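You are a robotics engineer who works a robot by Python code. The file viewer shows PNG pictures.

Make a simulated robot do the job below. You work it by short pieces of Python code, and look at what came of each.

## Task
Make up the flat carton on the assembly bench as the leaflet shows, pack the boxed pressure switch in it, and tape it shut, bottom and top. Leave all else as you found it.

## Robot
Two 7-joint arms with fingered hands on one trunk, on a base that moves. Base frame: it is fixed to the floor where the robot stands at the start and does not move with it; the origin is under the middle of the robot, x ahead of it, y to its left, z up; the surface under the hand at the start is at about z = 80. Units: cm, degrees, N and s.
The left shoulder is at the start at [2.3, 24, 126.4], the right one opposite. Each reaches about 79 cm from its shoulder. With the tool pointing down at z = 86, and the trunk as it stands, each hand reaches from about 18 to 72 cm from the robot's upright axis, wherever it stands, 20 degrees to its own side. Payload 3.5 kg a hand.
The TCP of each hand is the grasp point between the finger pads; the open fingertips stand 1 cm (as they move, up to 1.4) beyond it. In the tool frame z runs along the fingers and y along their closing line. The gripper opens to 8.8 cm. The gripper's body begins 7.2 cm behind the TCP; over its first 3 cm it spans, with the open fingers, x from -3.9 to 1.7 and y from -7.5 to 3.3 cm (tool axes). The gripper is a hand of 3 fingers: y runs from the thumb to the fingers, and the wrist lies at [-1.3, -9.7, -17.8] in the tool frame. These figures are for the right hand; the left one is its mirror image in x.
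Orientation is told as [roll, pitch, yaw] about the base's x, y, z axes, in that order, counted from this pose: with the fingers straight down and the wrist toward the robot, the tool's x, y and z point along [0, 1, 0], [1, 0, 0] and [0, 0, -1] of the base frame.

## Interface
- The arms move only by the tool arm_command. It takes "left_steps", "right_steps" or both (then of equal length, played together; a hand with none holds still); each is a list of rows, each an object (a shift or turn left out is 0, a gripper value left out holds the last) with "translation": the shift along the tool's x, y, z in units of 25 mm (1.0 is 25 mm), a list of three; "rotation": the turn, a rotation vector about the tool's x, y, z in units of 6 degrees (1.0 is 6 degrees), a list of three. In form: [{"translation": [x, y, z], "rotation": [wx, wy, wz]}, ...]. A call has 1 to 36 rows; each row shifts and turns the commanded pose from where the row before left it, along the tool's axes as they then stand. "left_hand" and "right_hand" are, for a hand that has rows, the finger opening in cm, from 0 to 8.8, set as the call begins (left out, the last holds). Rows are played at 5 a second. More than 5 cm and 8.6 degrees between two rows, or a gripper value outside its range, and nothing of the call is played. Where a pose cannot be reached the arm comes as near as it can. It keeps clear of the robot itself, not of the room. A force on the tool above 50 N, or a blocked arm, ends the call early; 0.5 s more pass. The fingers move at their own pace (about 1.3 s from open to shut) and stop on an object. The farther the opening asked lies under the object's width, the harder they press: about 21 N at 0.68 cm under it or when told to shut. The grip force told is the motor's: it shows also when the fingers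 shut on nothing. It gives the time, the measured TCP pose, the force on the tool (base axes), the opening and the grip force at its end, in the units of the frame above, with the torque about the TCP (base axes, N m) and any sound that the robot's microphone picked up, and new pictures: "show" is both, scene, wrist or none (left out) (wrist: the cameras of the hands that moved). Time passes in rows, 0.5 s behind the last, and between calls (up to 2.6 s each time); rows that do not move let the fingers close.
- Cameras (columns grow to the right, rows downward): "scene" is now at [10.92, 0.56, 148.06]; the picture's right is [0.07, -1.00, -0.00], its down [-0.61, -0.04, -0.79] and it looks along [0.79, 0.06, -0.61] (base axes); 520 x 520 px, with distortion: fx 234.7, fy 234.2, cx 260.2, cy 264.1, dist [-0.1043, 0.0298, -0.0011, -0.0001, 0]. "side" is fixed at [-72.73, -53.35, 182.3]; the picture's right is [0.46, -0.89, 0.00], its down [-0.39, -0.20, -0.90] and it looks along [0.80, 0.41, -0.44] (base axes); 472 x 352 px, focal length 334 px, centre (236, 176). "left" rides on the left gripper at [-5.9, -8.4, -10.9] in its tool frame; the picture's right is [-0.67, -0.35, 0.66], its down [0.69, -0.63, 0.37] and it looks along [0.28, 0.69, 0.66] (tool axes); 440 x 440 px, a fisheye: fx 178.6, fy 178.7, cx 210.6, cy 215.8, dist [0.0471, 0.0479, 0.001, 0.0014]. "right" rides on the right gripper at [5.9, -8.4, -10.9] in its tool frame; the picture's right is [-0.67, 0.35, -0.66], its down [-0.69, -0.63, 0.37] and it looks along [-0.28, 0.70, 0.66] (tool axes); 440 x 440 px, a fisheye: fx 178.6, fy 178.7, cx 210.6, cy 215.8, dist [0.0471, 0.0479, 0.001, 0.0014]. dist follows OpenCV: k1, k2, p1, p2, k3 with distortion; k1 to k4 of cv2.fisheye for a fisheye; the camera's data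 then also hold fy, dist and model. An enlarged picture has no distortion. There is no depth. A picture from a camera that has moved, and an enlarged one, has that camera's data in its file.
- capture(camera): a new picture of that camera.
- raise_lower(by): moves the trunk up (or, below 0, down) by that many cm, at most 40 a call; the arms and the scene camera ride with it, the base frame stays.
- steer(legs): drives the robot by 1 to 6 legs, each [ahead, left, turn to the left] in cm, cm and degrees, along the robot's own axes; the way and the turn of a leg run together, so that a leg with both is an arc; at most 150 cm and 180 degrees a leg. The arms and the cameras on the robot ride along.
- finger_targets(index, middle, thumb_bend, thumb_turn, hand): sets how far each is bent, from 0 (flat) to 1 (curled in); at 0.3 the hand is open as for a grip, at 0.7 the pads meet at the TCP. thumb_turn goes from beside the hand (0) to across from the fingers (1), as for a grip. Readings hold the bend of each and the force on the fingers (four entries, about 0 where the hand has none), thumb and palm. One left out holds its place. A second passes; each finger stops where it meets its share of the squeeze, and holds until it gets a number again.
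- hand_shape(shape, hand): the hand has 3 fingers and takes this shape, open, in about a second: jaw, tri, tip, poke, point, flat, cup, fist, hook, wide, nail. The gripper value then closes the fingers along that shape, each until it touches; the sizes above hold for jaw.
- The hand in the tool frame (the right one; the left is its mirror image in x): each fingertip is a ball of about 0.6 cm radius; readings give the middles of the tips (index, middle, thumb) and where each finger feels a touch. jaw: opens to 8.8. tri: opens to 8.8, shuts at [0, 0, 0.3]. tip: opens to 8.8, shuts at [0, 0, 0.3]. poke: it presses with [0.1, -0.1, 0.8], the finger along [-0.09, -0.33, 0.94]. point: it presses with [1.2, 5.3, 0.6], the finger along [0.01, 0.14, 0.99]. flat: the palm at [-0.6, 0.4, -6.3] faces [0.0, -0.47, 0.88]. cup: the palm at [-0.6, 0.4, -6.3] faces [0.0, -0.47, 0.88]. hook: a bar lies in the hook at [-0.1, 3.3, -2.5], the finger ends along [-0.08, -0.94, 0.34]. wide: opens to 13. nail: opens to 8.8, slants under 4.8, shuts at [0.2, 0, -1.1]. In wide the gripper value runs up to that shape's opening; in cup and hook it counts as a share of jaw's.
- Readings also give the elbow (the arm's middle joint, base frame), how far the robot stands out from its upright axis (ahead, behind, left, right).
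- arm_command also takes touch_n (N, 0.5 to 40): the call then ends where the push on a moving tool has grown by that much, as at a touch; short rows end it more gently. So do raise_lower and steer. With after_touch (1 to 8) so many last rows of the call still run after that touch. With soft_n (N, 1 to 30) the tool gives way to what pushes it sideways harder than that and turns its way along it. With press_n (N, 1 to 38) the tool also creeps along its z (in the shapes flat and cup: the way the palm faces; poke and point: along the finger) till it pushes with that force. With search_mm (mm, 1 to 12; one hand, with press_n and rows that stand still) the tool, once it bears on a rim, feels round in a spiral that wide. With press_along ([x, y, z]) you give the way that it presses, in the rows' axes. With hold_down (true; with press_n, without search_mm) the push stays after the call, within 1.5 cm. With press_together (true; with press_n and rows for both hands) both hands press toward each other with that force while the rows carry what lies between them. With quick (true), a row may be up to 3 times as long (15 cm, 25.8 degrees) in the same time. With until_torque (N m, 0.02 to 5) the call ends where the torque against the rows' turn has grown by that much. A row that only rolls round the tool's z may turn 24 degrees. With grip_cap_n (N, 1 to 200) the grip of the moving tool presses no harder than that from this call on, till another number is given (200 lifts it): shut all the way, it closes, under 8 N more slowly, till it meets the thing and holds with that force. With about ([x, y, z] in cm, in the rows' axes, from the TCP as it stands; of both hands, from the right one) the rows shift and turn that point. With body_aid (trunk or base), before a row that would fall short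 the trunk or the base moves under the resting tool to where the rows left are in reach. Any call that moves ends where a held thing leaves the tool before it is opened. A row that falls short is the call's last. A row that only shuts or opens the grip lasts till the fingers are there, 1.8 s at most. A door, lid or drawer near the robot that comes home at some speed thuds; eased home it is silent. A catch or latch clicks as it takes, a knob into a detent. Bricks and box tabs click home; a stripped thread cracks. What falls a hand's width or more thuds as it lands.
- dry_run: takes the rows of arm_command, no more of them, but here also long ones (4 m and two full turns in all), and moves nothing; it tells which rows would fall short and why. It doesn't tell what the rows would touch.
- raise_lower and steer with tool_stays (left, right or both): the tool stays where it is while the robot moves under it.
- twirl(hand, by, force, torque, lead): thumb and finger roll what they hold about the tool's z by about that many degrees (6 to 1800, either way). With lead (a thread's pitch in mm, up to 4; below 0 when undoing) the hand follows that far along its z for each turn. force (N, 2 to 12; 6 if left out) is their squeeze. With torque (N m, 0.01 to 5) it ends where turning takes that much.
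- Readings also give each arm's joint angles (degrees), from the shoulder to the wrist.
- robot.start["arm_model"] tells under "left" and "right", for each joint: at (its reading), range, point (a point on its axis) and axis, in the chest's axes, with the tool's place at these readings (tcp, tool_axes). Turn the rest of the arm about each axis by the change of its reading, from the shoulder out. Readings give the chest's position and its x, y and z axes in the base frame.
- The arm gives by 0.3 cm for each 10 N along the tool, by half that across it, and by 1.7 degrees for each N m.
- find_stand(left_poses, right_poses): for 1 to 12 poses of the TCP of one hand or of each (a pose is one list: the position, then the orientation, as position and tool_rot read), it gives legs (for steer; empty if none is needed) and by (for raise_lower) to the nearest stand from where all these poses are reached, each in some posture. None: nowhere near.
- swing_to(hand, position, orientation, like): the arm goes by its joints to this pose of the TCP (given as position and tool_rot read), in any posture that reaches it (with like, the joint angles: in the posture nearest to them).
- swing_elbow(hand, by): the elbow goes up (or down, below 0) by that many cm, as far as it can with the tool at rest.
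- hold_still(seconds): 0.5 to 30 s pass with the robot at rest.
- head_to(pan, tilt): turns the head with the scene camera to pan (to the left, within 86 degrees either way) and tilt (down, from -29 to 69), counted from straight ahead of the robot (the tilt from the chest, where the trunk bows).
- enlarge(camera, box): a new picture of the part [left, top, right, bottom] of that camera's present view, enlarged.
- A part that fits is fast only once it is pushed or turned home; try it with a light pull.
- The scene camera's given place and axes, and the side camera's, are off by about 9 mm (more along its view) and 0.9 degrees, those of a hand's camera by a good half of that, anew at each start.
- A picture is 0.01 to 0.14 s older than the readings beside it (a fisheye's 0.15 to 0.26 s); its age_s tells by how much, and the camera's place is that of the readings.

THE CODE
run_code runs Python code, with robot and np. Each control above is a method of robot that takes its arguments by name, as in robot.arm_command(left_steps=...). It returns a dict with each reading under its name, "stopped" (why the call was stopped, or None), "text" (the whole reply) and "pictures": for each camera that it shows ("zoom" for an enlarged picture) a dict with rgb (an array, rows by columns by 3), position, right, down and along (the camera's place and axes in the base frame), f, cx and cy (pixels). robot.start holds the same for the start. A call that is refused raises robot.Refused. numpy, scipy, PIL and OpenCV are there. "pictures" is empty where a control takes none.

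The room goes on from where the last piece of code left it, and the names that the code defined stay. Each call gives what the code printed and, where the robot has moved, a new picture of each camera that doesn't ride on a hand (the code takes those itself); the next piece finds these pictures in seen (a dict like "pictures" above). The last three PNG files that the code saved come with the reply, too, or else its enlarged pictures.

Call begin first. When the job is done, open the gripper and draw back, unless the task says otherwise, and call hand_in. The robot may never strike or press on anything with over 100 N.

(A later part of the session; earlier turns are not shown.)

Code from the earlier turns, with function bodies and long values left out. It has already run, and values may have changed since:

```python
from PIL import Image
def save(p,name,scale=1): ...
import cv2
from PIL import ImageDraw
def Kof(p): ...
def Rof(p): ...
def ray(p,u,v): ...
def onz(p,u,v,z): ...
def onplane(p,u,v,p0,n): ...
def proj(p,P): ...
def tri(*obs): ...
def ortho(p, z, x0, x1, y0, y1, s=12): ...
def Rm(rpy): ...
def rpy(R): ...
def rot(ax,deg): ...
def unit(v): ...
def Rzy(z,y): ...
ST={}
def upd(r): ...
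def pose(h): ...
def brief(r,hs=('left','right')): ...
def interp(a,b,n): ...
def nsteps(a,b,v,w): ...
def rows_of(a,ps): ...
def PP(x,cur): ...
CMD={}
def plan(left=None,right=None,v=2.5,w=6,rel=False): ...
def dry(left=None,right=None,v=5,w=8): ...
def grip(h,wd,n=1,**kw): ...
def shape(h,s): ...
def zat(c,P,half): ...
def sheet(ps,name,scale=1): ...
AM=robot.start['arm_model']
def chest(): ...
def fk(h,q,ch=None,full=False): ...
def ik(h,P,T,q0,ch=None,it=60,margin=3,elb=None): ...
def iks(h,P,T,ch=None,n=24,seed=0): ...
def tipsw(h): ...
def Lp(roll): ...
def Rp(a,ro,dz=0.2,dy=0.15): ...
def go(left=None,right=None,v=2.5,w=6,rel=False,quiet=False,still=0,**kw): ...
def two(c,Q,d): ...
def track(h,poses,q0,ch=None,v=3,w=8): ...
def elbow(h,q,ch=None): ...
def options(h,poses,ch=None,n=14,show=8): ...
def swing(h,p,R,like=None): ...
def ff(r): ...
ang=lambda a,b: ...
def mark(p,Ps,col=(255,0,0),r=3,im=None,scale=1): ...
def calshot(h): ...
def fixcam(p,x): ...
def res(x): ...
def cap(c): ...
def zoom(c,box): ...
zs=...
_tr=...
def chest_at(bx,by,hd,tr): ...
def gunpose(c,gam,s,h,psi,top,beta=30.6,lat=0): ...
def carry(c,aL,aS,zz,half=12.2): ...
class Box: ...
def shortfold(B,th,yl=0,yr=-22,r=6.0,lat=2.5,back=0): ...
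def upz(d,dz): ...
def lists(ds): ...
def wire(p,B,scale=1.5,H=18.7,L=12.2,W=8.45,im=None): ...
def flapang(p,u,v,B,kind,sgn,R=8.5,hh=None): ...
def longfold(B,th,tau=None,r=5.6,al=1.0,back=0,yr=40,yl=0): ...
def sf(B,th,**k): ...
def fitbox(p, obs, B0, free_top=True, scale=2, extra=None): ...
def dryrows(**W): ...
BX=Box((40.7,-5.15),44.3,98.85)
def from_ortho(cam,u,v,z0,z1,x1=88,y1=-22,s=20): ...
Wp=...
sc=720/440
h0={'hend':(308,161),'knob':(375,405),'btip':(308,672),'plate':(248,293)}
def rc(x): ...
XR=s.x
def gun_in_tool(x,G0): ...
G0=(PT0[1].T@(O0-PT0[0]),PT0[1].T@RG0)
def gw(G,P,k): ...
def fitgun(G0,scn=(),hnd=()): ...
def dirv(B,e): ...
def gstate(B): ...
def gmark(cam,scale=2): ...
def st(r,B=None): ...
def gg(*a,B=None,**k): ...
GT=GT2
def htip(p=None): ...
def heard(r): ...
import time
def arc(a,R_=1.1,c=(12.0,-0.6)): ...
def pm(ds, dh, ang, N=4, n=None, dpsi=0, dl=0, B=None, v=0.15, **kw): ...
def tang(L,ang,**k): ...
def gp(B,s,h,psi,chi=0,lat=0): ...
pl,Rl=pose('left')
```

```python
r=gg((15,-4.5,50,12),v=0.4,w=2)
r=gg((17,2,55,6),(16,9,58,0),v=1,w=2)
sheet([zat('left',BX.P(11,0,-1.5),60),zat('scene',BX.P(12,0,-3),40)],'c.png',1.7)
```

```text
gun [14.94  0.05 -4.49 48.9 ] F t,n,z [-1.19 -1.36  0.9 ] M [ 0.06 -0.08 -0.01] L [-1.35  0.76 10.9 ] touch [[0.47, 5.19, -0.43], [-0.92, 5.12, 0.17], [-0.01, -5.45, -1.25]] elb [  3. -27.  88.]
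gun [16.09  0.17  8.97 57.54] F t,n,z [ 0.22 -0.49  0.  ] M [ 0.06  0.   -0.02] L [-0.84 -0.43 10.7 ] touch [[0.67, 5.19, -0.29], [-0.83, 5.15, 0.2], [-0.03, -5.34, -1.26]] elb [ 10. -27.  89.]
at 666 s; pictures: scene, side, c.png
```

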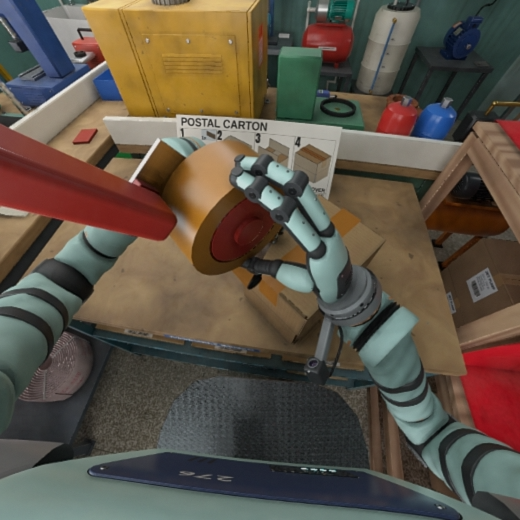

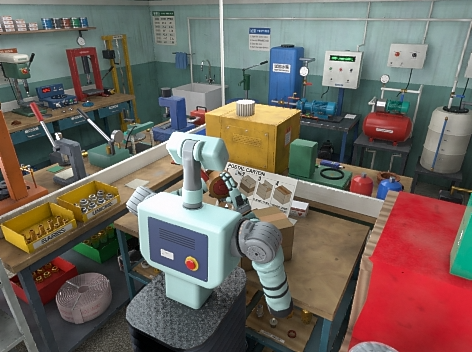

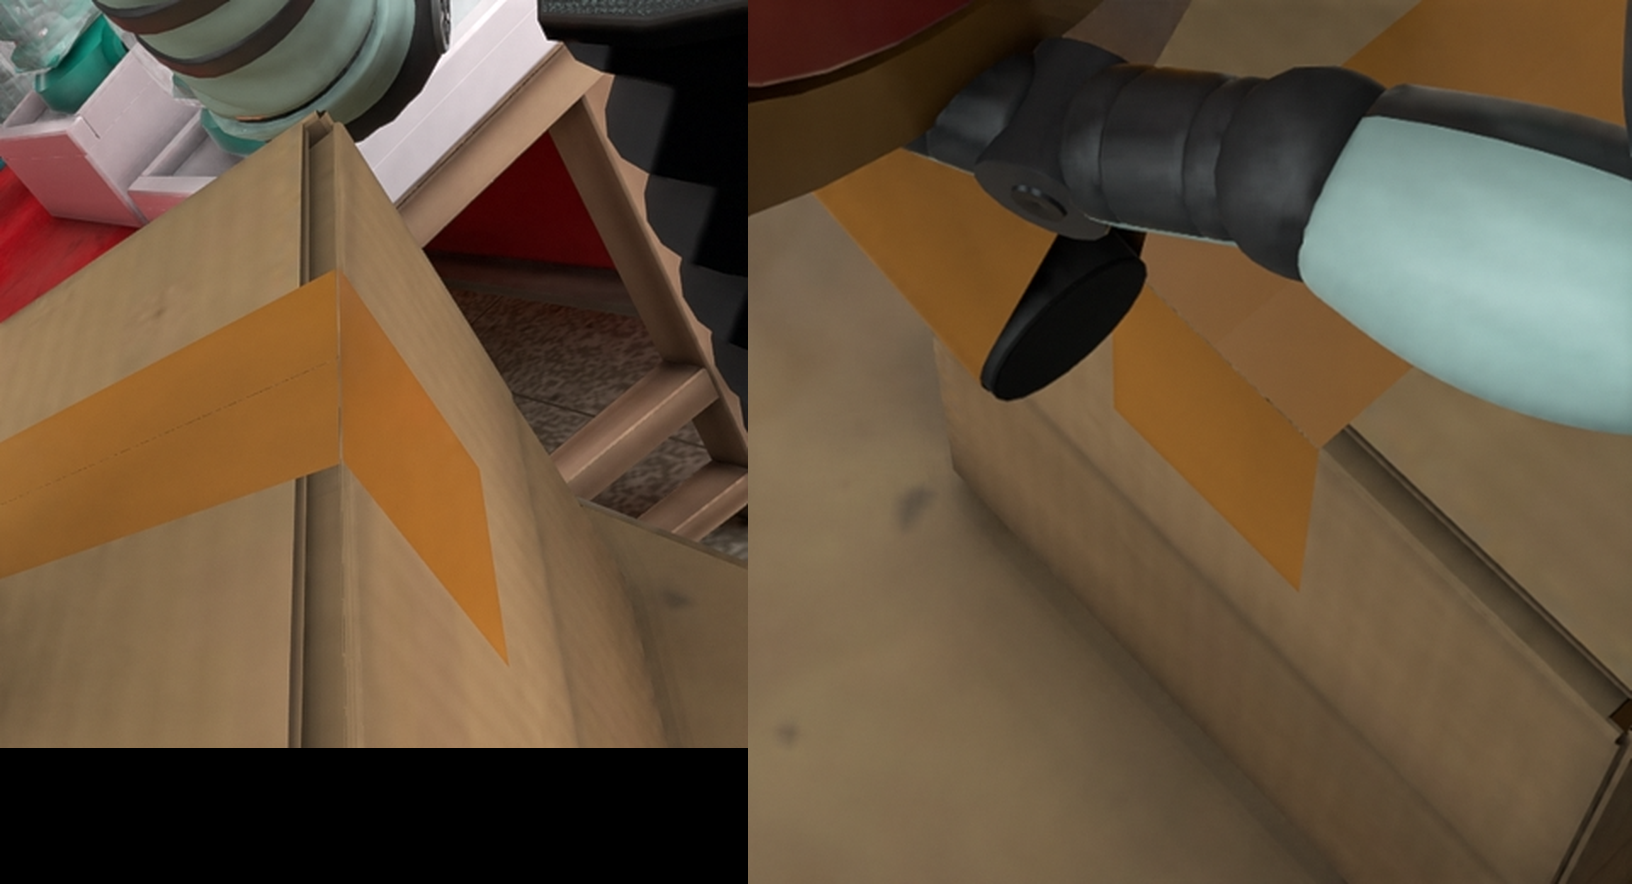

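```python
Rz180=rot('z',180)
G210=(Rz180@G0[0],Rz180@G0[1]); print(G210)
def gpG(G,B,s,h,psi,chi=0,lat=0):
    R=rot(B.t,chi)@np.array([dirv(B,psi),dirv(B,psi+90),B.n]).T@G[1].T
    return B.P(s,lat,h)-R@G[0],R
RUN=[(-15,-5,78),(-13.5,-5,78),(-13,1,70),(0,1.2,58),(12.5,1,42),(13.5,-5,38),(13.5,-5,54),(17,3,55)]
import itertools
for top,gam,cy,bx,tr in [(98.85,45,5,-15,0),(98.85,45,5,-22,-8),(98.85,60,5,-15,0),(98.85,30,5,-15,0),(90.4,45,5,-15,-8),(90.4,45,5,-10,0),(90.4,60,5,-12,-8)]:
    B=Box((41,cy),gam,top); ch=chest_at(bx,2,0,tr)
    print('--',top,gam,cy,bx,tr)
    res=options('right',[gpG(G210,B,*x) for x in RUN],ch,n=10,show=3)
```

```text
(array([ 0.51, 12.45,  0.83]), array([[-0.52,  0.85,  0.01],
       [-0.85, -0.52,  0.01],
       [ 0.01, -0.  ,  1.  ]]))
-- 98.85 45 5 -15 0
3.18 margin 3 [  54.    9.   13.   55. -157.   89.  -62.] -> [ 118.   22. -106.  114. -161.   56.   92.] elb [ 14. -23. 110.] [ 17. -17. 141.]
3.18 margin 3 [ 68.  40. -65.  55. -69.  45. -45.] -> [ 118.   22. -106.  114. -161.   56.   92.] elb [ 16. -33. 120.] [ 17. -17. 141.]
3.18 margin 3 [  54.   23.  -15.   55. -126.   73.  -49.] -> [ 118.   22. -106.  114. -161.   56.   92.] elb [ 14. -28. 112.] [ 17. -17. 141.]
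-- 98.85 45 5 -22 -8
0.02 margin 3 [ 82.  28. -45.  27. -88.  68. -57.] -> [ 126.   30. -102.  106. -139.   45.   76.] elb [ 14. -26. 116.] [ 10. -20. 136.]
0.03 margin 3 [  79.   23.  -18.   27. -118.   76.  -59.] -> [ 126.   30. -102.  106. -139.   45.   76.] elb [ 14. -25. 114.] [ 10. -20. 136.]
0.02 margin 3 [ 85.  31. -63.  27. -69.  63. -58.] -> [ 126.   30. -102.  106. -139.   45.   76.] elb [ 14. -26. 117.] [ 10. -20. 136.]
-- 98.85 60 5 -15 0
0.0 margin 12 [  41.   27.  -17.   82.   76.  -68. -160.] -> [  55.   -8.  -47.   97.   36. -109. -106.] elb [  9. -32. 107.] [ 11. -11. 109.]
0.04 margin 3 [  39.   13.    1.   82. -158.   82.  -32.] -> [ 126.    9. -109.   98. -147.   59.   98.] elb [  9. -26. 105.] [ 14.  -9. 142.]
0.04 margin 3 [  40.   27.  -16.   82. -142.   68.  -17.] -> [ 126.    9. -109.   98. -147.   59.   98.] elb [  9. -32. 107.] [ 14.  -9. 142.]
-- 98.85 30 5 -15 0
-- 90.4 45 5 -15 -8
3.55 margin 3 [ 69.  45. -65.  64. -71.  41. -39.] -> [ 126.   21. -108.  116. -161.   57.   97.] elb [ 17. -35. 112.] [ 18. -15. 134.]
3.55 margin 3 [  53.   25.  -16.   63. -127.   73.  -44.] -> [ 126.   21. -108.  116. -161.   57.   97.] elb [ 15. -30. 102.] [ 18. -15. 134.]
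4.49 margin 3 [ 67.  43. -59.  64. 125. -44. 165.] -> [ 154.    2. -137.  118.  161.   45.  169.] elb [ 17. -35. 111.] [  7.  -4. 141.]
-- 90.4 45 5 -10 0
5.33 margin 3 [  40.    4.   12.   64. -157.   87.  -65.] -> [ 128.    5. -118.  114. -161.   59.  114.] elb [ 14. -22. 104.] [ 18.  -7. 142.]
5.33 margin 3 [  40.   20.  -14.   64. -128.   69.  -50.] -> [ 128.    5. -118.  114. -161.   59.  114.] elb [ 14. -29. 106.] [ 18.  -7. 142.]
5.33 margin 3 [  40.   19.  -11.   64. -131.   71.  -51.] -> [ 128.    5. -118.  114. -161.   59.  114.] elb [ 14. -28. 106.] [ 18.  -7. 142.]
-- 90.4 60 5 -12 -8
0.0 margin 14 [  36.   32.  -18.   96.   73.  -68. -152.] -> [  55.   -9.  -52.  104.   37. -118.  -98.] elb [ 11. -35.  98.] [ 14. -11.  99.]
0.01 margin 5 [  94.   60. -113.   97.  -15.   -8.  -35.] -> [ 150.   -1. -121.  105.   63.  -47.  -29.] elb [ 19. -39. 124.] [ 10.  -3. 139.]
0.01 margin 3 [  37.   -6.   20.   96.   61. -103. -169.] -> [  42.  -20.  -45.  103.   21. -114. -117.] elb [ 10. -18.  94.] [ 8. -7. 96.]
at 666 s; pictures: none, as the robot has not moved
```

```python
print(_tr)
def chest2(bx,by,hd,tr):
    if tr<=0: return chest_at(bx,by,hd,tr)
    c,C=chest_at(bx,by,hd,0); return c+np.array([0,0,tr]),C
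seeds=[[41,27,-17,82,76,-68,-160],[40,27,-16,82,-142,68,-17],[70,40,-60,60,-70,45,-45]]
lo,hi=np.array(AM['right']['range']).T
t0=time.time()
out=[]
for top in (98.85,90.4):
  for gam,cy,bx,tr in itertools.product((45,60),(-3,5),(-12,-20),(0,12)):
    B=Box((41,cy),gam,top); ch=chest2(bx,2,0,tr); ps=[gpG(G210,B,*x) for x in RUN]
    line=[]
    for sd in seeds[:2]:
        wv,Q=track('right',ps,sd,ch,v=5,w=12); m=np.min(np.minimum(Q-lo,hi-Q)); line.append((round(wv,1),round(m),np.round(Q[0]).astype(int).tolist(),np.round(Q[-3]).astype(int).tolist()))
    print(top,gam,cy,bx,tr,*[l if l[0]<0.3 else 'x' for l in line])
print(time.time()-t0)
```

```text
[[ 11.5   -2.3  137.9    0.3 ]
 [  0.    -1.6  126.35   2.25]
 [-10.     0.82 116.54   7.09]
 [-20.     5.14 105.58  15.14]
 [-30.    10.51  93.51  25.79]]
98.85 45 -3 -12 0 x x
98.85 45 -3 -12 12 x x
98.85 45 -3 -20 0 x x
98.85 45 -3 -20 12 x x
98.85 45 5 -12 0 x x
98.85 45 5 -12 12 x x
98.85 45 5 -20 0 x x
98.85 45 5 -20 12 x x
98.85 60 -3 -12 0 (0.0, 8, [33, 36, -11, 89, 86, -70, -164], [45, 7, -64, 110, 28, -113, -104]) x
98.85 60 -3 -12 12 x x
98.85 60 -3 -20 0 x x
98.85 60 -3 -20 12 x x
98.85 60 5 -12 0 (0.0, 14, [36, 29, -17, 91, 74, -69, -155], [51, -7, -65, 92, 25, -109, -103]) x
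98.85 60 5 -12 12 (0.0, 3, [38, 36, -42, 77, 77, -36, -169], [38, -9, -69, 76, 2, -85, -108]) x
98.85 60 5 -20 0 (0.0, 3, [51, 29, -25, 65, 83, -58, -169], [61, -4, -63, 79, 27, -93, -108]) (0.0, 3, [49, 24, -16, 65, -137, 65, -25], [105, 0, -109, 79, -161, 72, 71])
98.85 60 5 -20 12 x x
90.4 45 -3 -12 0 x x
90.4 45 -3 -12 12 x x
90.4 45 -3 -20 0 x x
90.4 45 -3 -20 12 x x
90.4 45 5 -12 0 x x
90.4 45 5 -12 12 x x
90.4 45 5 -20 0 x x
90.4 45 5 -20 12 x x
90.4 60 -3 -12 0 x x
90.4 60 -3 -12 12 (0.0, 16, [67, 40, -120, 55, 59, 30, -132], [23, 0, -65, 77, -15, -67, -115]) x
90.4 60 -3 -20 0 x x
90.4 60 -3 -20 12 x x
90.4 60 5 -12 0 (0.0, 3, [31, 25, -18, 82, 71, -58, -169], [34, -11, -62, 82, 0, -88, -117]) x
90.4 60 5 -12 12 (0.0, 8, [65, 35, -109, 59, 71, 17, -144], [31, -15, -67, 56, -18, -66, -108]) x
90.4 60 5 -20 0 x x
90.4 60 5 -20 12 x x
14.775121212005615
at 666 s; pictures: none, as the robot has not moved
```

```python
r=gg((6,8,60,0,-3),(-6,6,65,0,-5),v=1.5,w=3)
zs=zat('scene',gw(GT,pose('right'),[12,3,0]),130); hr=cap('right'); sd=zat('side',gw(GT,pose('right'),[12,3,0]),55)
sheet([gmark(zs,1.6),gmark(fixcam(hr,XR),1.636)],'c.png'); sheet([gmark(sd,2)],'b.png')
print(h0,sc)
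```

```text
Traceback (most recent call last):
  File "code119", line 1, in <module>
    r=gg((6,8,60,0,-3),(-6,6,65,0,-5),v=1.5,w=3)
  File "code87", line 10, in gg
    rw,cur=plan(None,[gp(B,*x,lat=lat) for x in a],kw.pop('v'),kw.pop('w'),kw.pop('rel')); kw.pop('quiet')
                      ~~^^^^^^^^^^^^^^
TypeError: gp() got multiple values for argument 'lat'
at 666 s; pictures: none, as the robot has not moved
```

```python
r=gg((6,8,60),(-6,6,65),lat=-4,v=1.5,w=3)
zs=zat('scene',gw(GT,pose('right'),[12,3,0]),130); hr=cap('right'); sd=zat('side',gw(GT,pose('right'),[12,3,0]),55)
sheet([gmark(zs,1.6),gmark(fixcam(hr,XR),1.636)],'c.png'); sheet([gmark(sd,2)],'b.png')
print(h0,sc)
```

```text
gun [-5.99 -4.25  6.08 64.7 ] F t,n,z [ 0.36 -0.77  0.1 ] M [ 0.11 -0.01 -0.02] L [ 1.06  0.37 10.4 ] touch [[0.5, 5.14, -0.29], [-0.84, 5.09, 0.15], [-0.09, -5.4, -1.24]] elb [ 12. -29.  90.]
{'hend': (308, 161), 'knob': (375, 405), 'btip': (308, 672), 'plate': (248, 293)} 1.6363636363636365
at 670 s; pictures: scene, side, c.png, b.png
```

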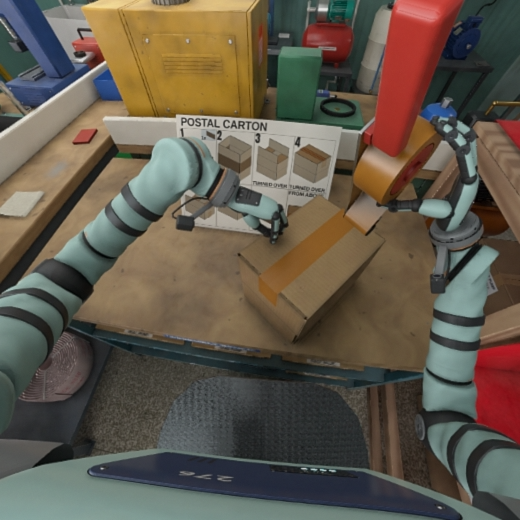

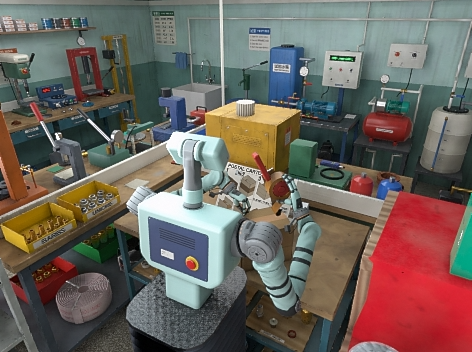

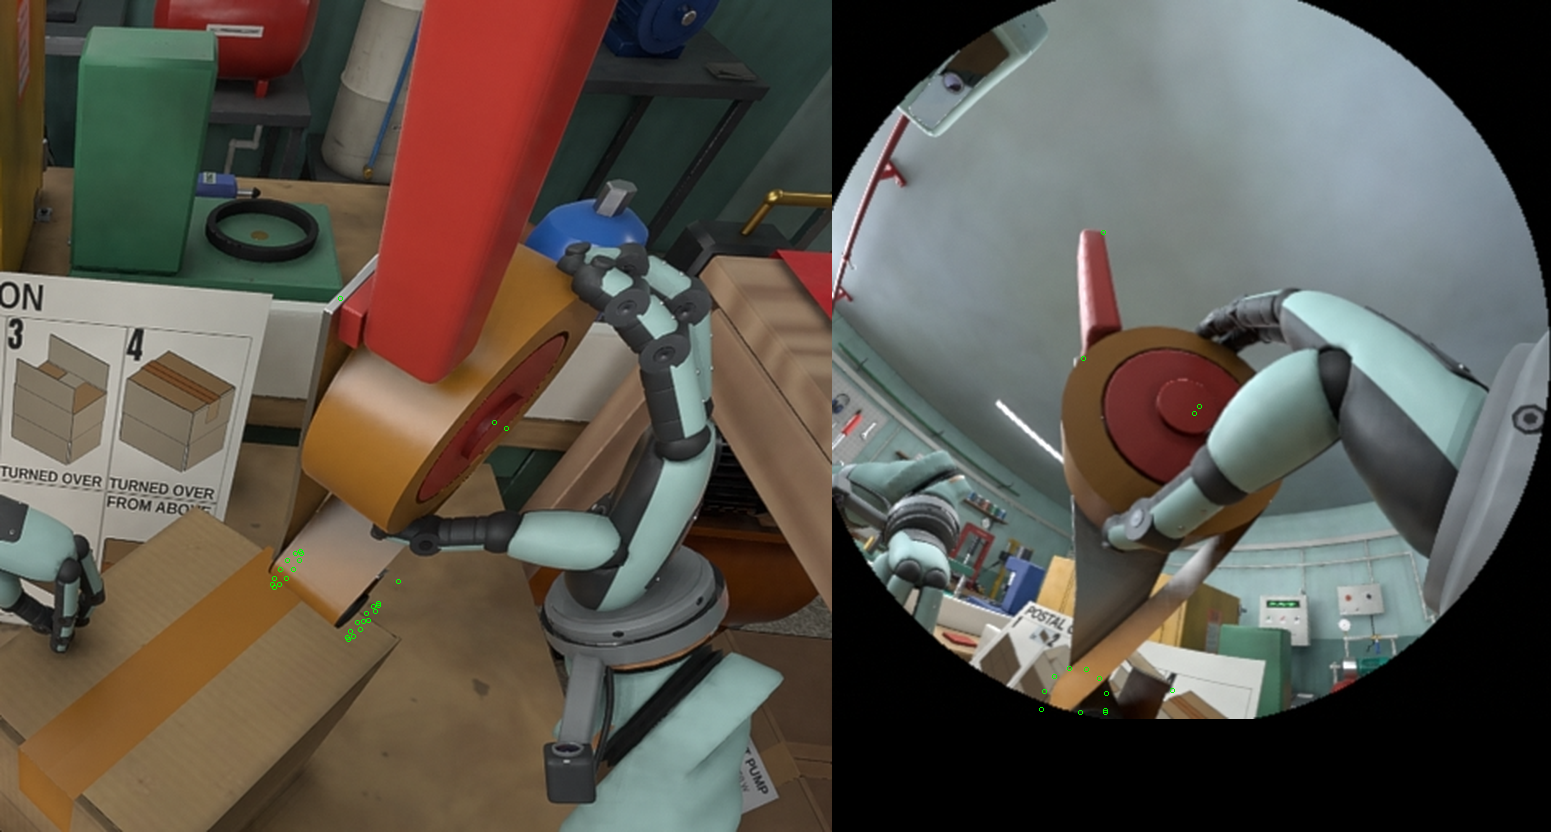

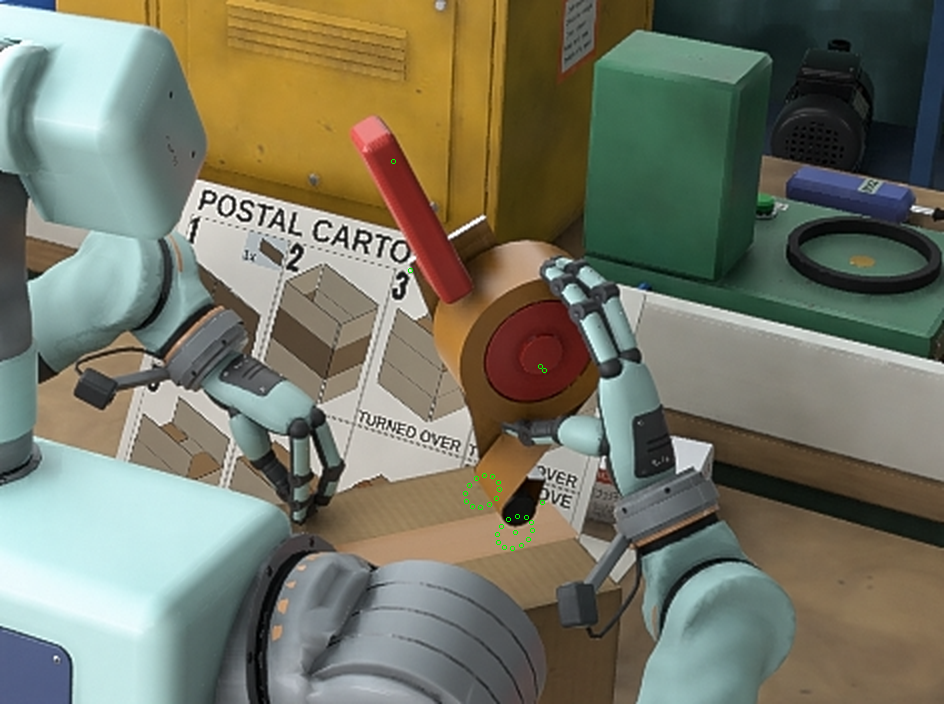

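```python
print({k:np.round(v,1) for k,v in Wp.items()})
def gunpose(H,G): return H[0]+H[1]@G[0],H[1]@G[1]
def handfor(GP,G): R=GP[1]@G[1].T; return GP[0]-R@G[0],R
Rg=Rm([0,0,-33.4])
via=[(np.array([55,-28,107.]),Rm([0,-45,46])),(np.array([56,-30,101.]),Rm([0,0,15])),(np.array([64,-34,93.]),Rg),(np.array([67.2,-35.1,86.]),Rg)]
GHOME=gunpose((np.array([67.2,-35.1,83.85]),Rg),G0); print(GHOME)
path=[handfor(gunpose(v_,G0),GT) for v_ in via]
for p_,R_ in path: print(np.round(p_,1),np.round(rpy(R_)),'wrist',np.round(p_+R_@[-1.3,-9.7,-17.8]),'cam',np.round(p_+R_@[5.9,-8.4,-10.9]),'hend',np.round(gw(GT,(p_,R_),'hend')),'roller',np.round(gw(GT,(p_,R_),[0,0,0])))
dry(right=path)
```

```text
{'roller': array([ 55.9, -28.6,  85.7]), 'hub': array([ 66.2, -35.1,  85.5]), 'btip': array([ 56.9, -31.1,  85.8]), 'plate': array([ 74.1, -31.4,  80.2]), 'hend': array([ 84.4, -32.8,  85. ]), 'knob': array([ 66.2, -35.1,  86. ])}
(array([ 56.53, -28.68,  83.02]), array([[ 1.  , -0.04, -0.01],
       [-0.04, -1.  , -0.  ],
       [-0.01,  0.  , -1.  ]]))
[ 54.3 -28.1 107.4] [ 28. -51.  41.] wrist [ 47. -47. 109.] cam [ 43. -38. 109.] hend [ 53. -13. 117.] roller [ 50. -34.  98.]
[ 55.7 -29.6 101.7] [25. -6. 12.] wrist [ 46. -40. 116.] cam [ 46. -31. 113.] hend [ 66. -15. 102.] roller [ 44. -34. 100.]
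[ 64.1 -33.5  93.7] [ 25.  -6. -37.] wrist [ 50. -34. 108.] cam [ 57. -27. 105.] hend [ 82. -32.  94.] roller [ 53. -28.  92.]
[ 67.3 -34.6  86.7] [ 25.  -6. -37.] wrist [ 53. -35. 101.] cam [ 60. -28.  98.] hend [ 85. -33.  87.] roller [ 57. -29.  85.]
every row is in reach
right fingertips at the last pose, as now bent (base frame): [[72.0, -37.6, 87.9], [71.2, -38.5, 86.9], [62.6, -31.1, 86.5]]
at 670 s; pictures: scene, side
```

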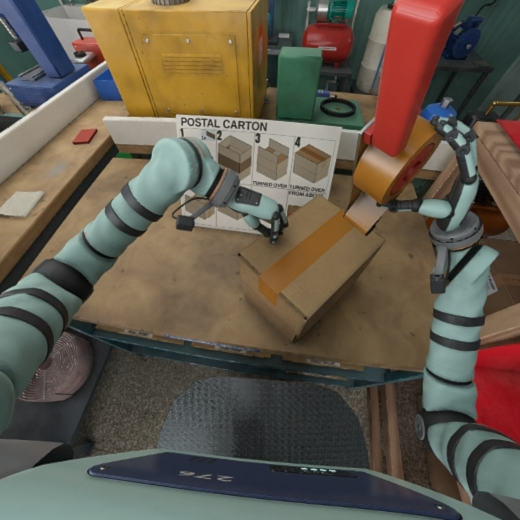

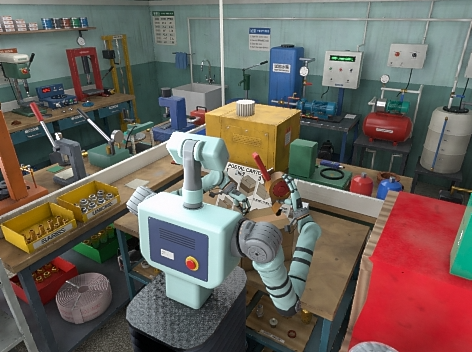

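```python
path2=[(path[0][0]+[-1,5,5],path[0][1]),(path[1][0]+[0,-1,2],path[1][1]),path[2]]
for p_ in path2:
    r=go(right=[p_],v=1.5,w=3,quiet=True); brief(r,['right'])
    if r['bad']: break
zs=zat('scene',gw(GT,pose('right'),[12,3,0]),70); hr=cap('right'); sd=zat('side',gw(GT,pose('right'),[12,3,0]),45)
sheet([gmark(zs,1.6),gmark(fixcam(hr,XR),1.636)],'c.png'); sheet([gmark(sd,2)],'b.png')
```

```text
R [ 53.29 -23.08 112.54] [ 28.2 -51.2  40.4] F [ 0.2 -0.4 -4.6] M [-0.09  0.03  0.  ] w 10.16 g 21.2 elb [ 19. -44. 103.]
  > left_touch: [-, [0.7, -0.11, 0.44], -]
  > right_touch: [[0.3, 5.18, 0.1], [-0.99, 5.11, 0.11], [-0.1, -5.26, -1.05]]
R [ 55.65 -30.56 103.79] [24.6 -6.3 11.5] F [ 0.5  0.  -4.6] M [-0.05  0.04 -0.01] w 10.02 g 20.9 elb [ 19. -49. 115.]
  > left_touch: [-, [0.65, -0.07, 0.39], -]
  > right_touch: [[0.12, 5.16, 0.12], [-1.05, 5.43, 0.11], [-0.08, -5.14, -0.89]]
R [ 64.15 -33.49  93.52] [ 24.5  -5.8 -36.4] F [-0.6  0.3 -4.5] M [0.01 0.01 0.02] w 9.59 g 21.2 elb [ 23. -44. 109.]
  > left_touch: [-, [0.76, -0.14, 0.44], -]
  > right_touch: [[0.13, 5.31, 0.52], [-1.03, 5.35, 0.24], [-0.2, -5.08, -0.87]]
at 682 s; pictures: scene, side, c.png, b.png
```

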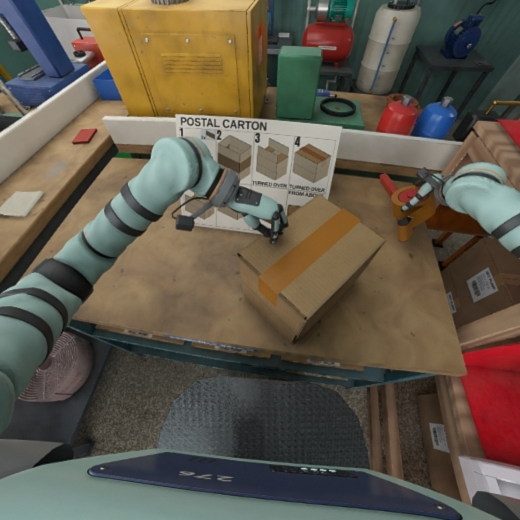

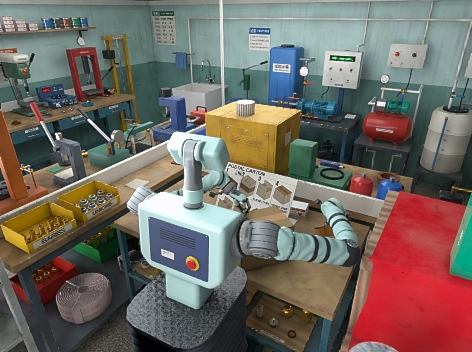

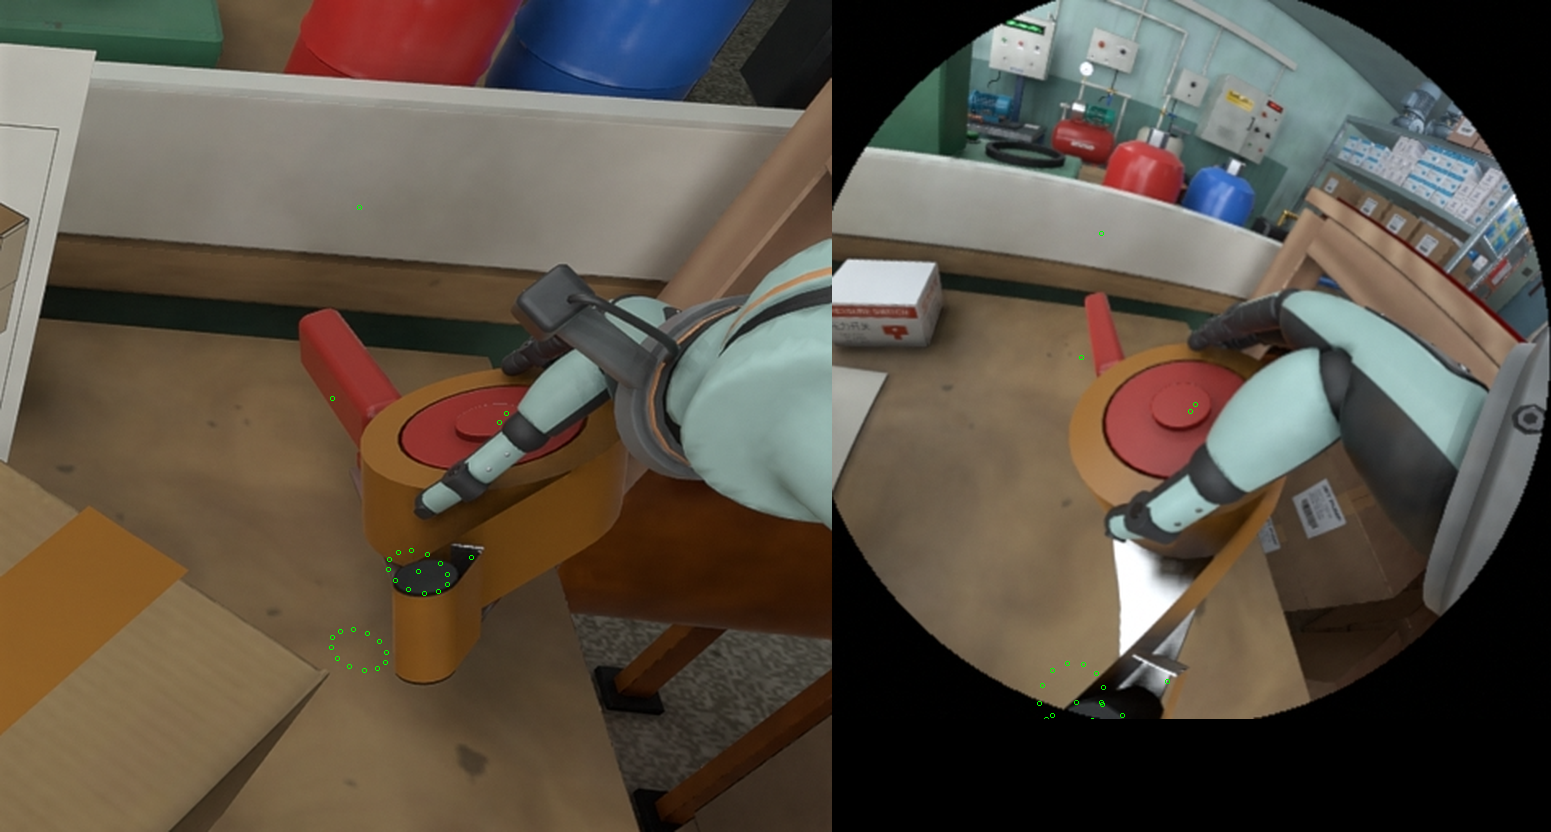

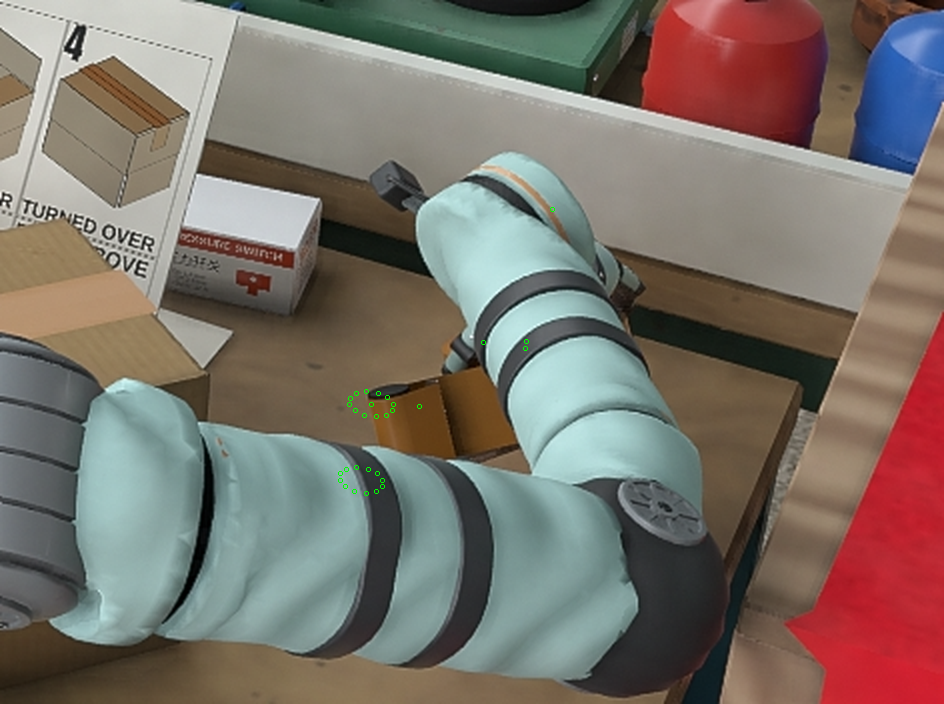

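```python
R_=path[3][1]
r=go(right=[(np.array([66.8,-34.4,89.5]),R_),(np.array([67.0,-34.5,84.6]),R_)],v=0.7,w=3,touch_n=7)
print(r['right_finger forces'])
zs=zat('scene',gw(GT,pose('right'),[12,3,0]),60); hr=cap('right')
sheet([gmark(zs,1.6),gmark(fixcam(hr,XR),1.636)],'c.png')
```

```text
STOPPED: stopped in row 16 (right hand): the force on the tool changed by as much as was asked; the commanded pose now lies on the row's line, as far along as the tool got
R [ 66.98 -34.52  85.55] [ 24.8  -6.4 -36.9] F [ 0.1 -0.2 -1.1] M [ 0.1  -0.13  0.03] w 9.47 g 21.1 elb [ 25. -41. 106.]
  > right_touch: [[0.42, 5.37, 0.3], [-1.08, 5.57, 0.09], [0.06, -4.88, -0.58]]
[9.4, 20.2, 0.1, 0.0, 22.9, 0.1]
at 687 s; pictures: scene, side, c.png
```

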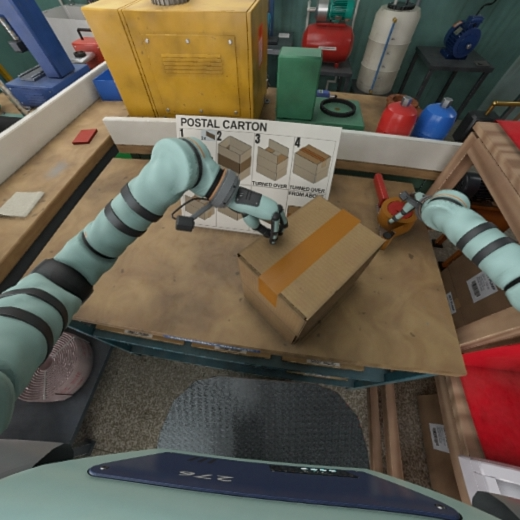

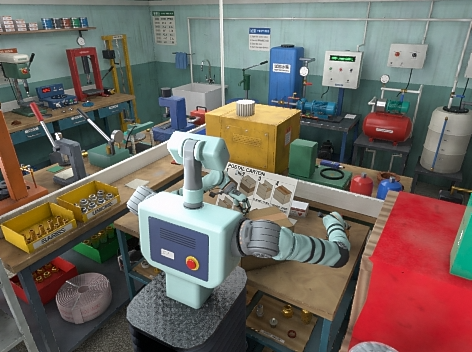

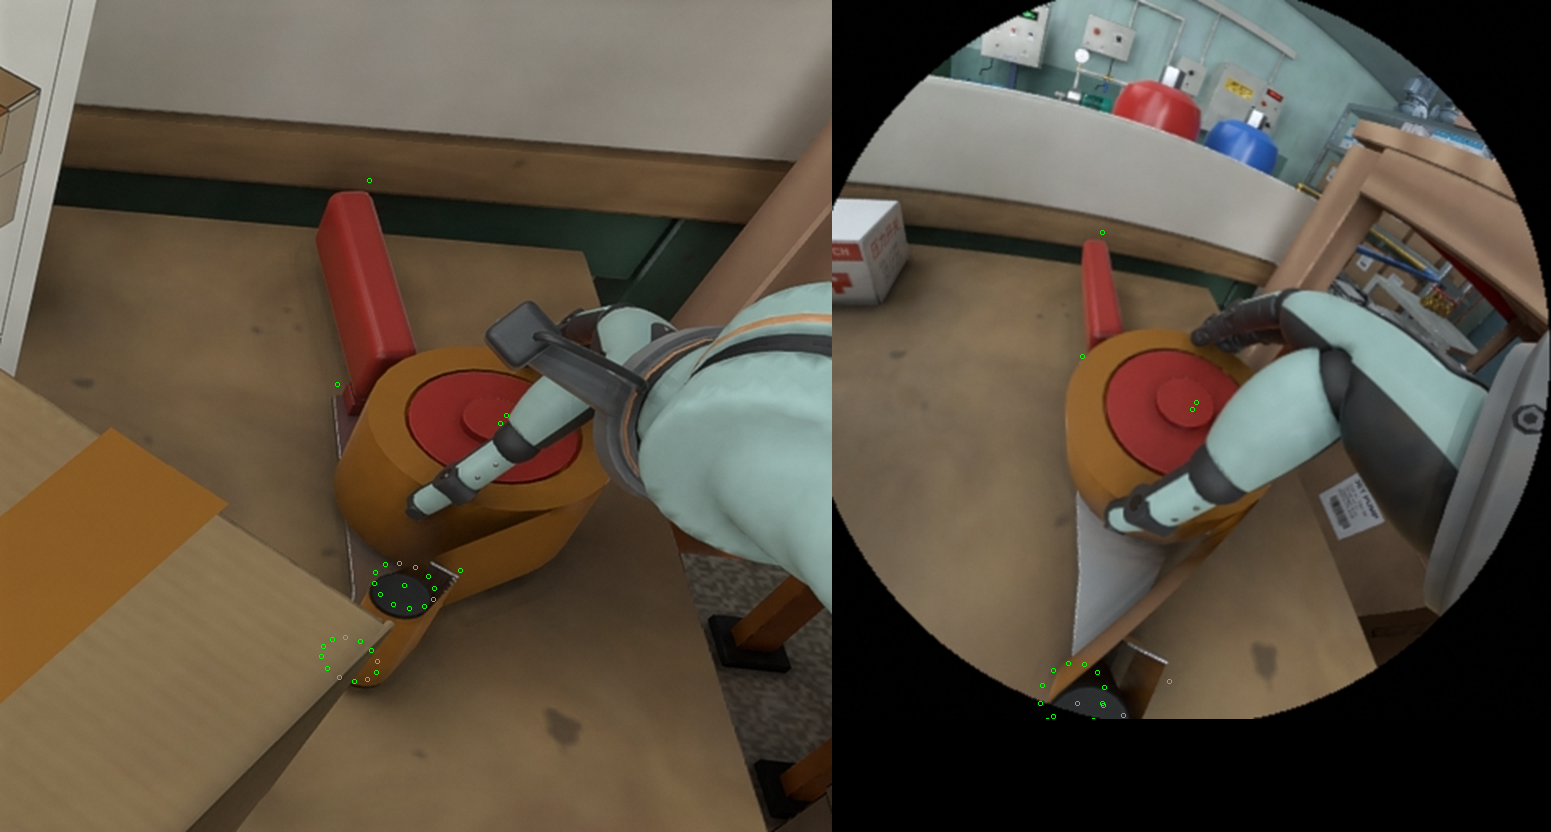

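```python
CMD.clear()
r=upd(robot.arm_command(right_steps=[{}]*6,right_hand=13)); brief(r,['right'])
p_,R_=pose('right')
r=go(right=[(p_+[0,0,7],R_),(np.array([66,-34,96.]),Rg)],v=1.5,w=5)
zs=zat('scene',[70,-33,83],55); hr=cap('right')
sheet([mark(zs,list(Wp.values()),scale=1.6),mark(fixcam(hr,XR),list(Wp.values()),scale=1.636)],'c.png')
```

```text
R [ 66.97 -34.52  85.54] [ 24.6  -6.2 -36.8] F [ 0.5 -0.4  0.5] M [-0.04 -0.01  0.  ] w 13.01 g 0.1 elb [ 25. -41. 106.]
R [ 65.95 -33.93  96.09] [  0.   -0.2 -33.6] F [ 0.6  0.6 -0.6] M [0.01 0.01 0.  ] w 13.01 g 0.1 elb [ 30. -39. 112.]
at 692 s; pictures: scene, side, c.png
```

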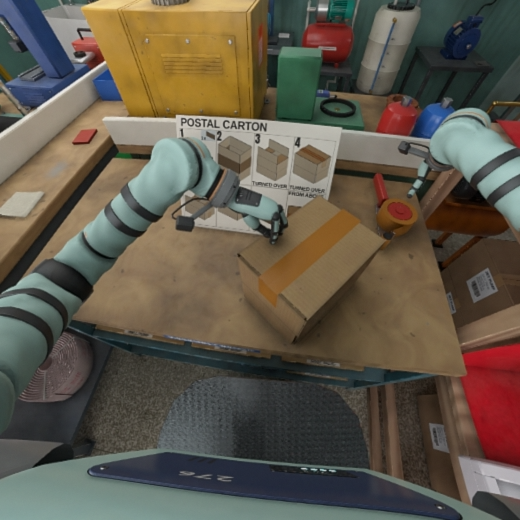

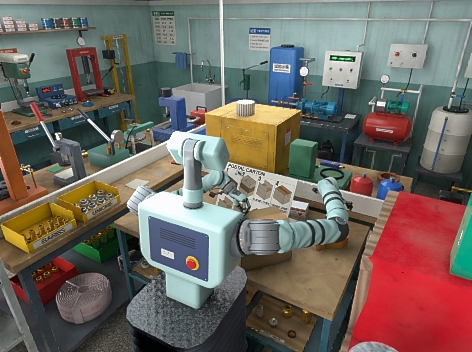

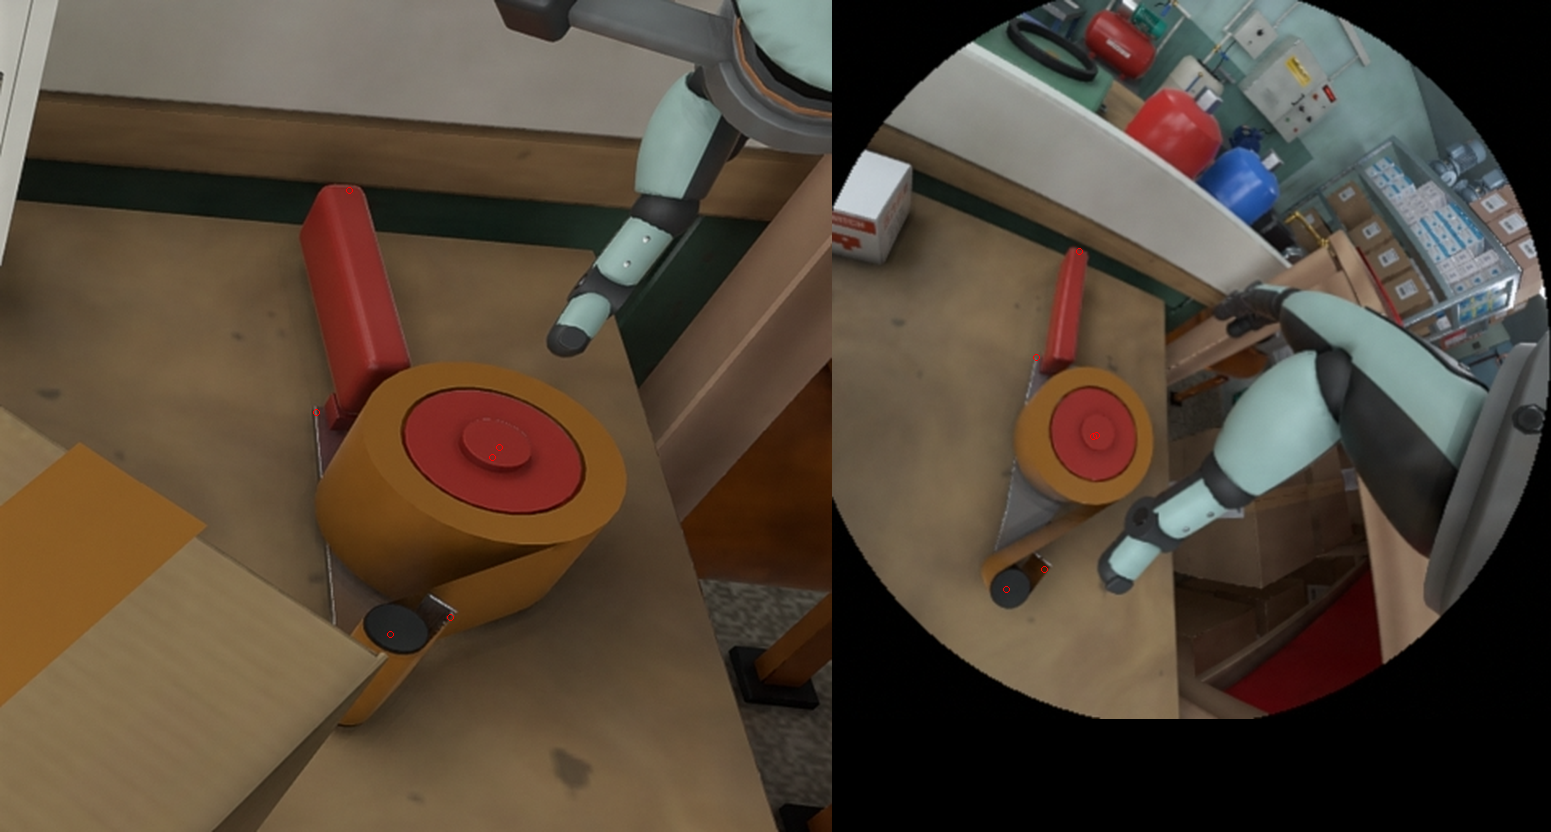

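```python
r=go(right=[(np.array([62,-30,100.]),Rm([0,0,20])),(np.array([61,-25,96.]),Rm([0,-15,70]))],v=2,w=6)
z=zat('right',BX.P(-12.3,0,-4),60)
sheet([cap('right'),z],'c.png',1.7)
```

```text
R [ 61.04 -25.    95.92] [ -0.1 -15.   70.3] F [ 0.1  0.2 -0.1] M [-0.02  0.01 -0.01] w 13.01 g 0.2 elb [ 29. -39. 108.]
at 696 s; pictures: scene, side, c.png
```

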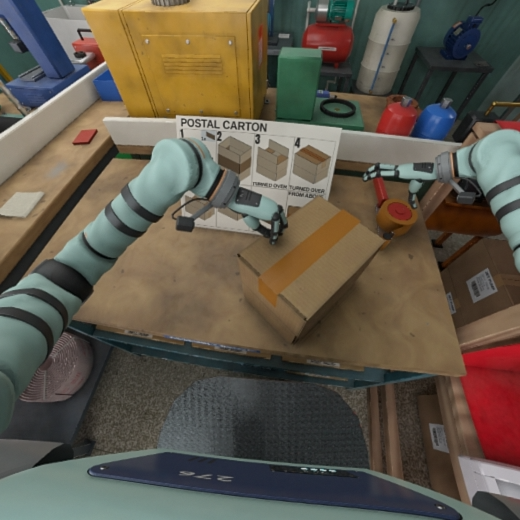

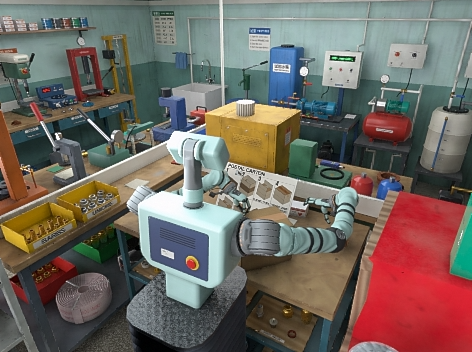

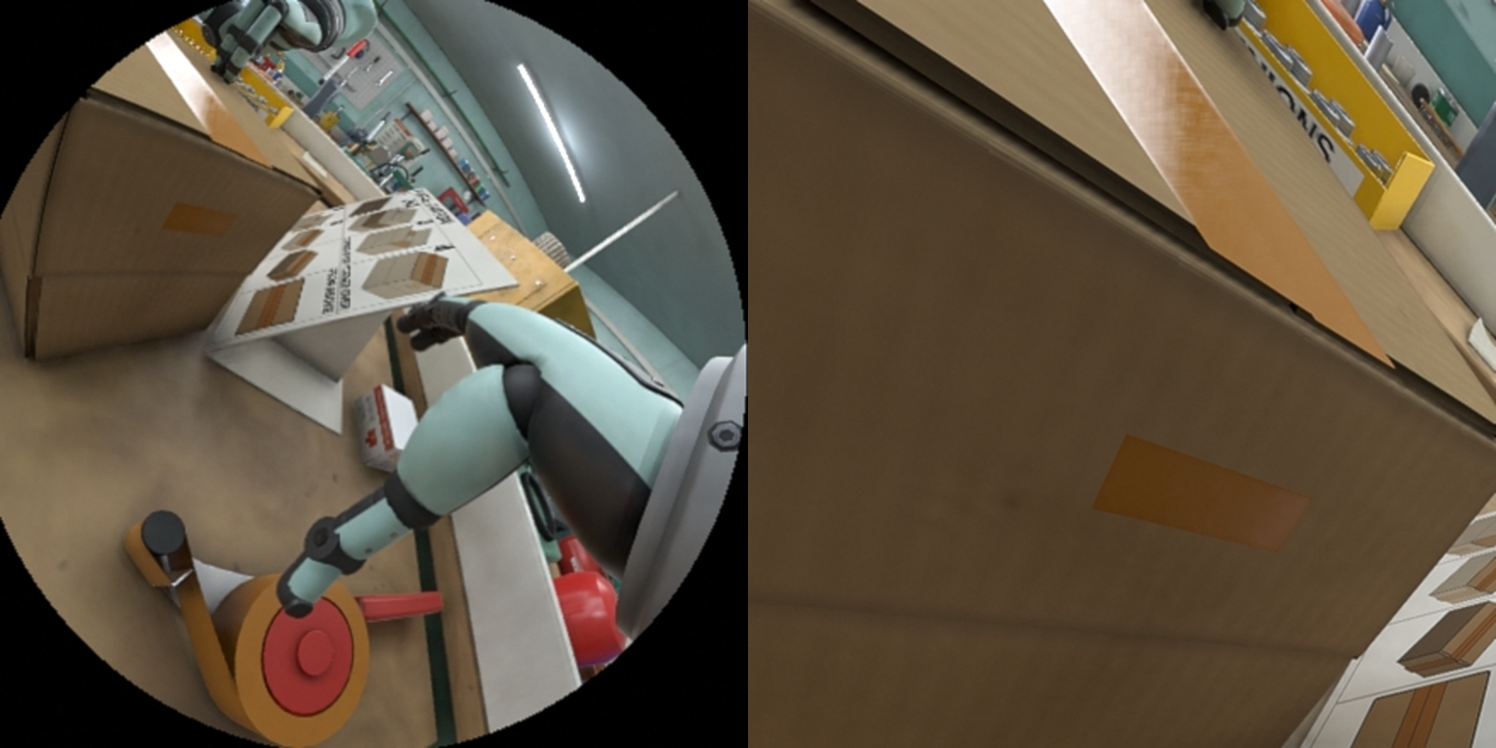

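```python
r=go(right=[(np.array([52,-26,108.]),Rm([-25,-10,60]))],v=2,w=5,right_hand=10.5,still=4)
print(r['right_fingertips'],r['right_bend'])
def orthotool(p,h,x0=0,yr=(-11,11),zr=(-12,3),s=40):
    P_,R_=pose(h); ys=np.arange(yr[0],yr[1],1/s); zs=np.arange(zr[0],zr[1],1/s)
    Y,Z=np.meshgrid(ys,zs); pts=P_+np.stack([np.full(Y.size,x0),Y.ravel(),Z.ravel()],1)@R_.T
    uv=proj(p,pts).reshape(Y.shape+(2,)).astype('float32')
    im=Image.fromarray(cv2.remap(np.asarray(p['rgb']).astype('uint8'),uv[...,0],uv[...,1],cv2.INTER_CUBIC)); d=ImageDraw.Draw(im)
    for y in range(yr[0],yr[1]+1):
        for z in range(zr[0],zr[1]+1):
            u,v=(y-yr[0])*s,(z-zr[0])*s; c=(255,0,0) if y%5==0 and z%5==0 else (255,255,0); d.ellipse([u-1.5,v-1.5,u+1.5,v+1.5],fill=c)
    for t_ in ST[h+'_fingertips']:
        u,v=(t_[1]-yr[0])*s,(t_[2]-zr[0])*s; d.ellipse([u-.6*s,v-.6*s,u+.6*s,v+.6*s],outline=(0,255,0))
    return im
import cv2
p_,R_=pose('right'); z=zat('scene',p_+R_@[0,0,-4],70)
sheet([orthotool(z,'right',0.2),z],'c.png')
```

```text
R [ 52.07 -25.98 108.1 ] [-25.   -9.8  59.9] F [ 0.   0.1 -0.1] M [-0.01  0.03 -0.02] w 10.53 g 0.1 elb [ 18. -49. 113.]
[[0.47, 5.8, -0.32], [-0.96, 5.82, -0.15], [0.02, -5.95, -0.29]] [0.25, 0.25, 0.0, 1.0]
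at 698 s; pictures: scene, side, c.png
```

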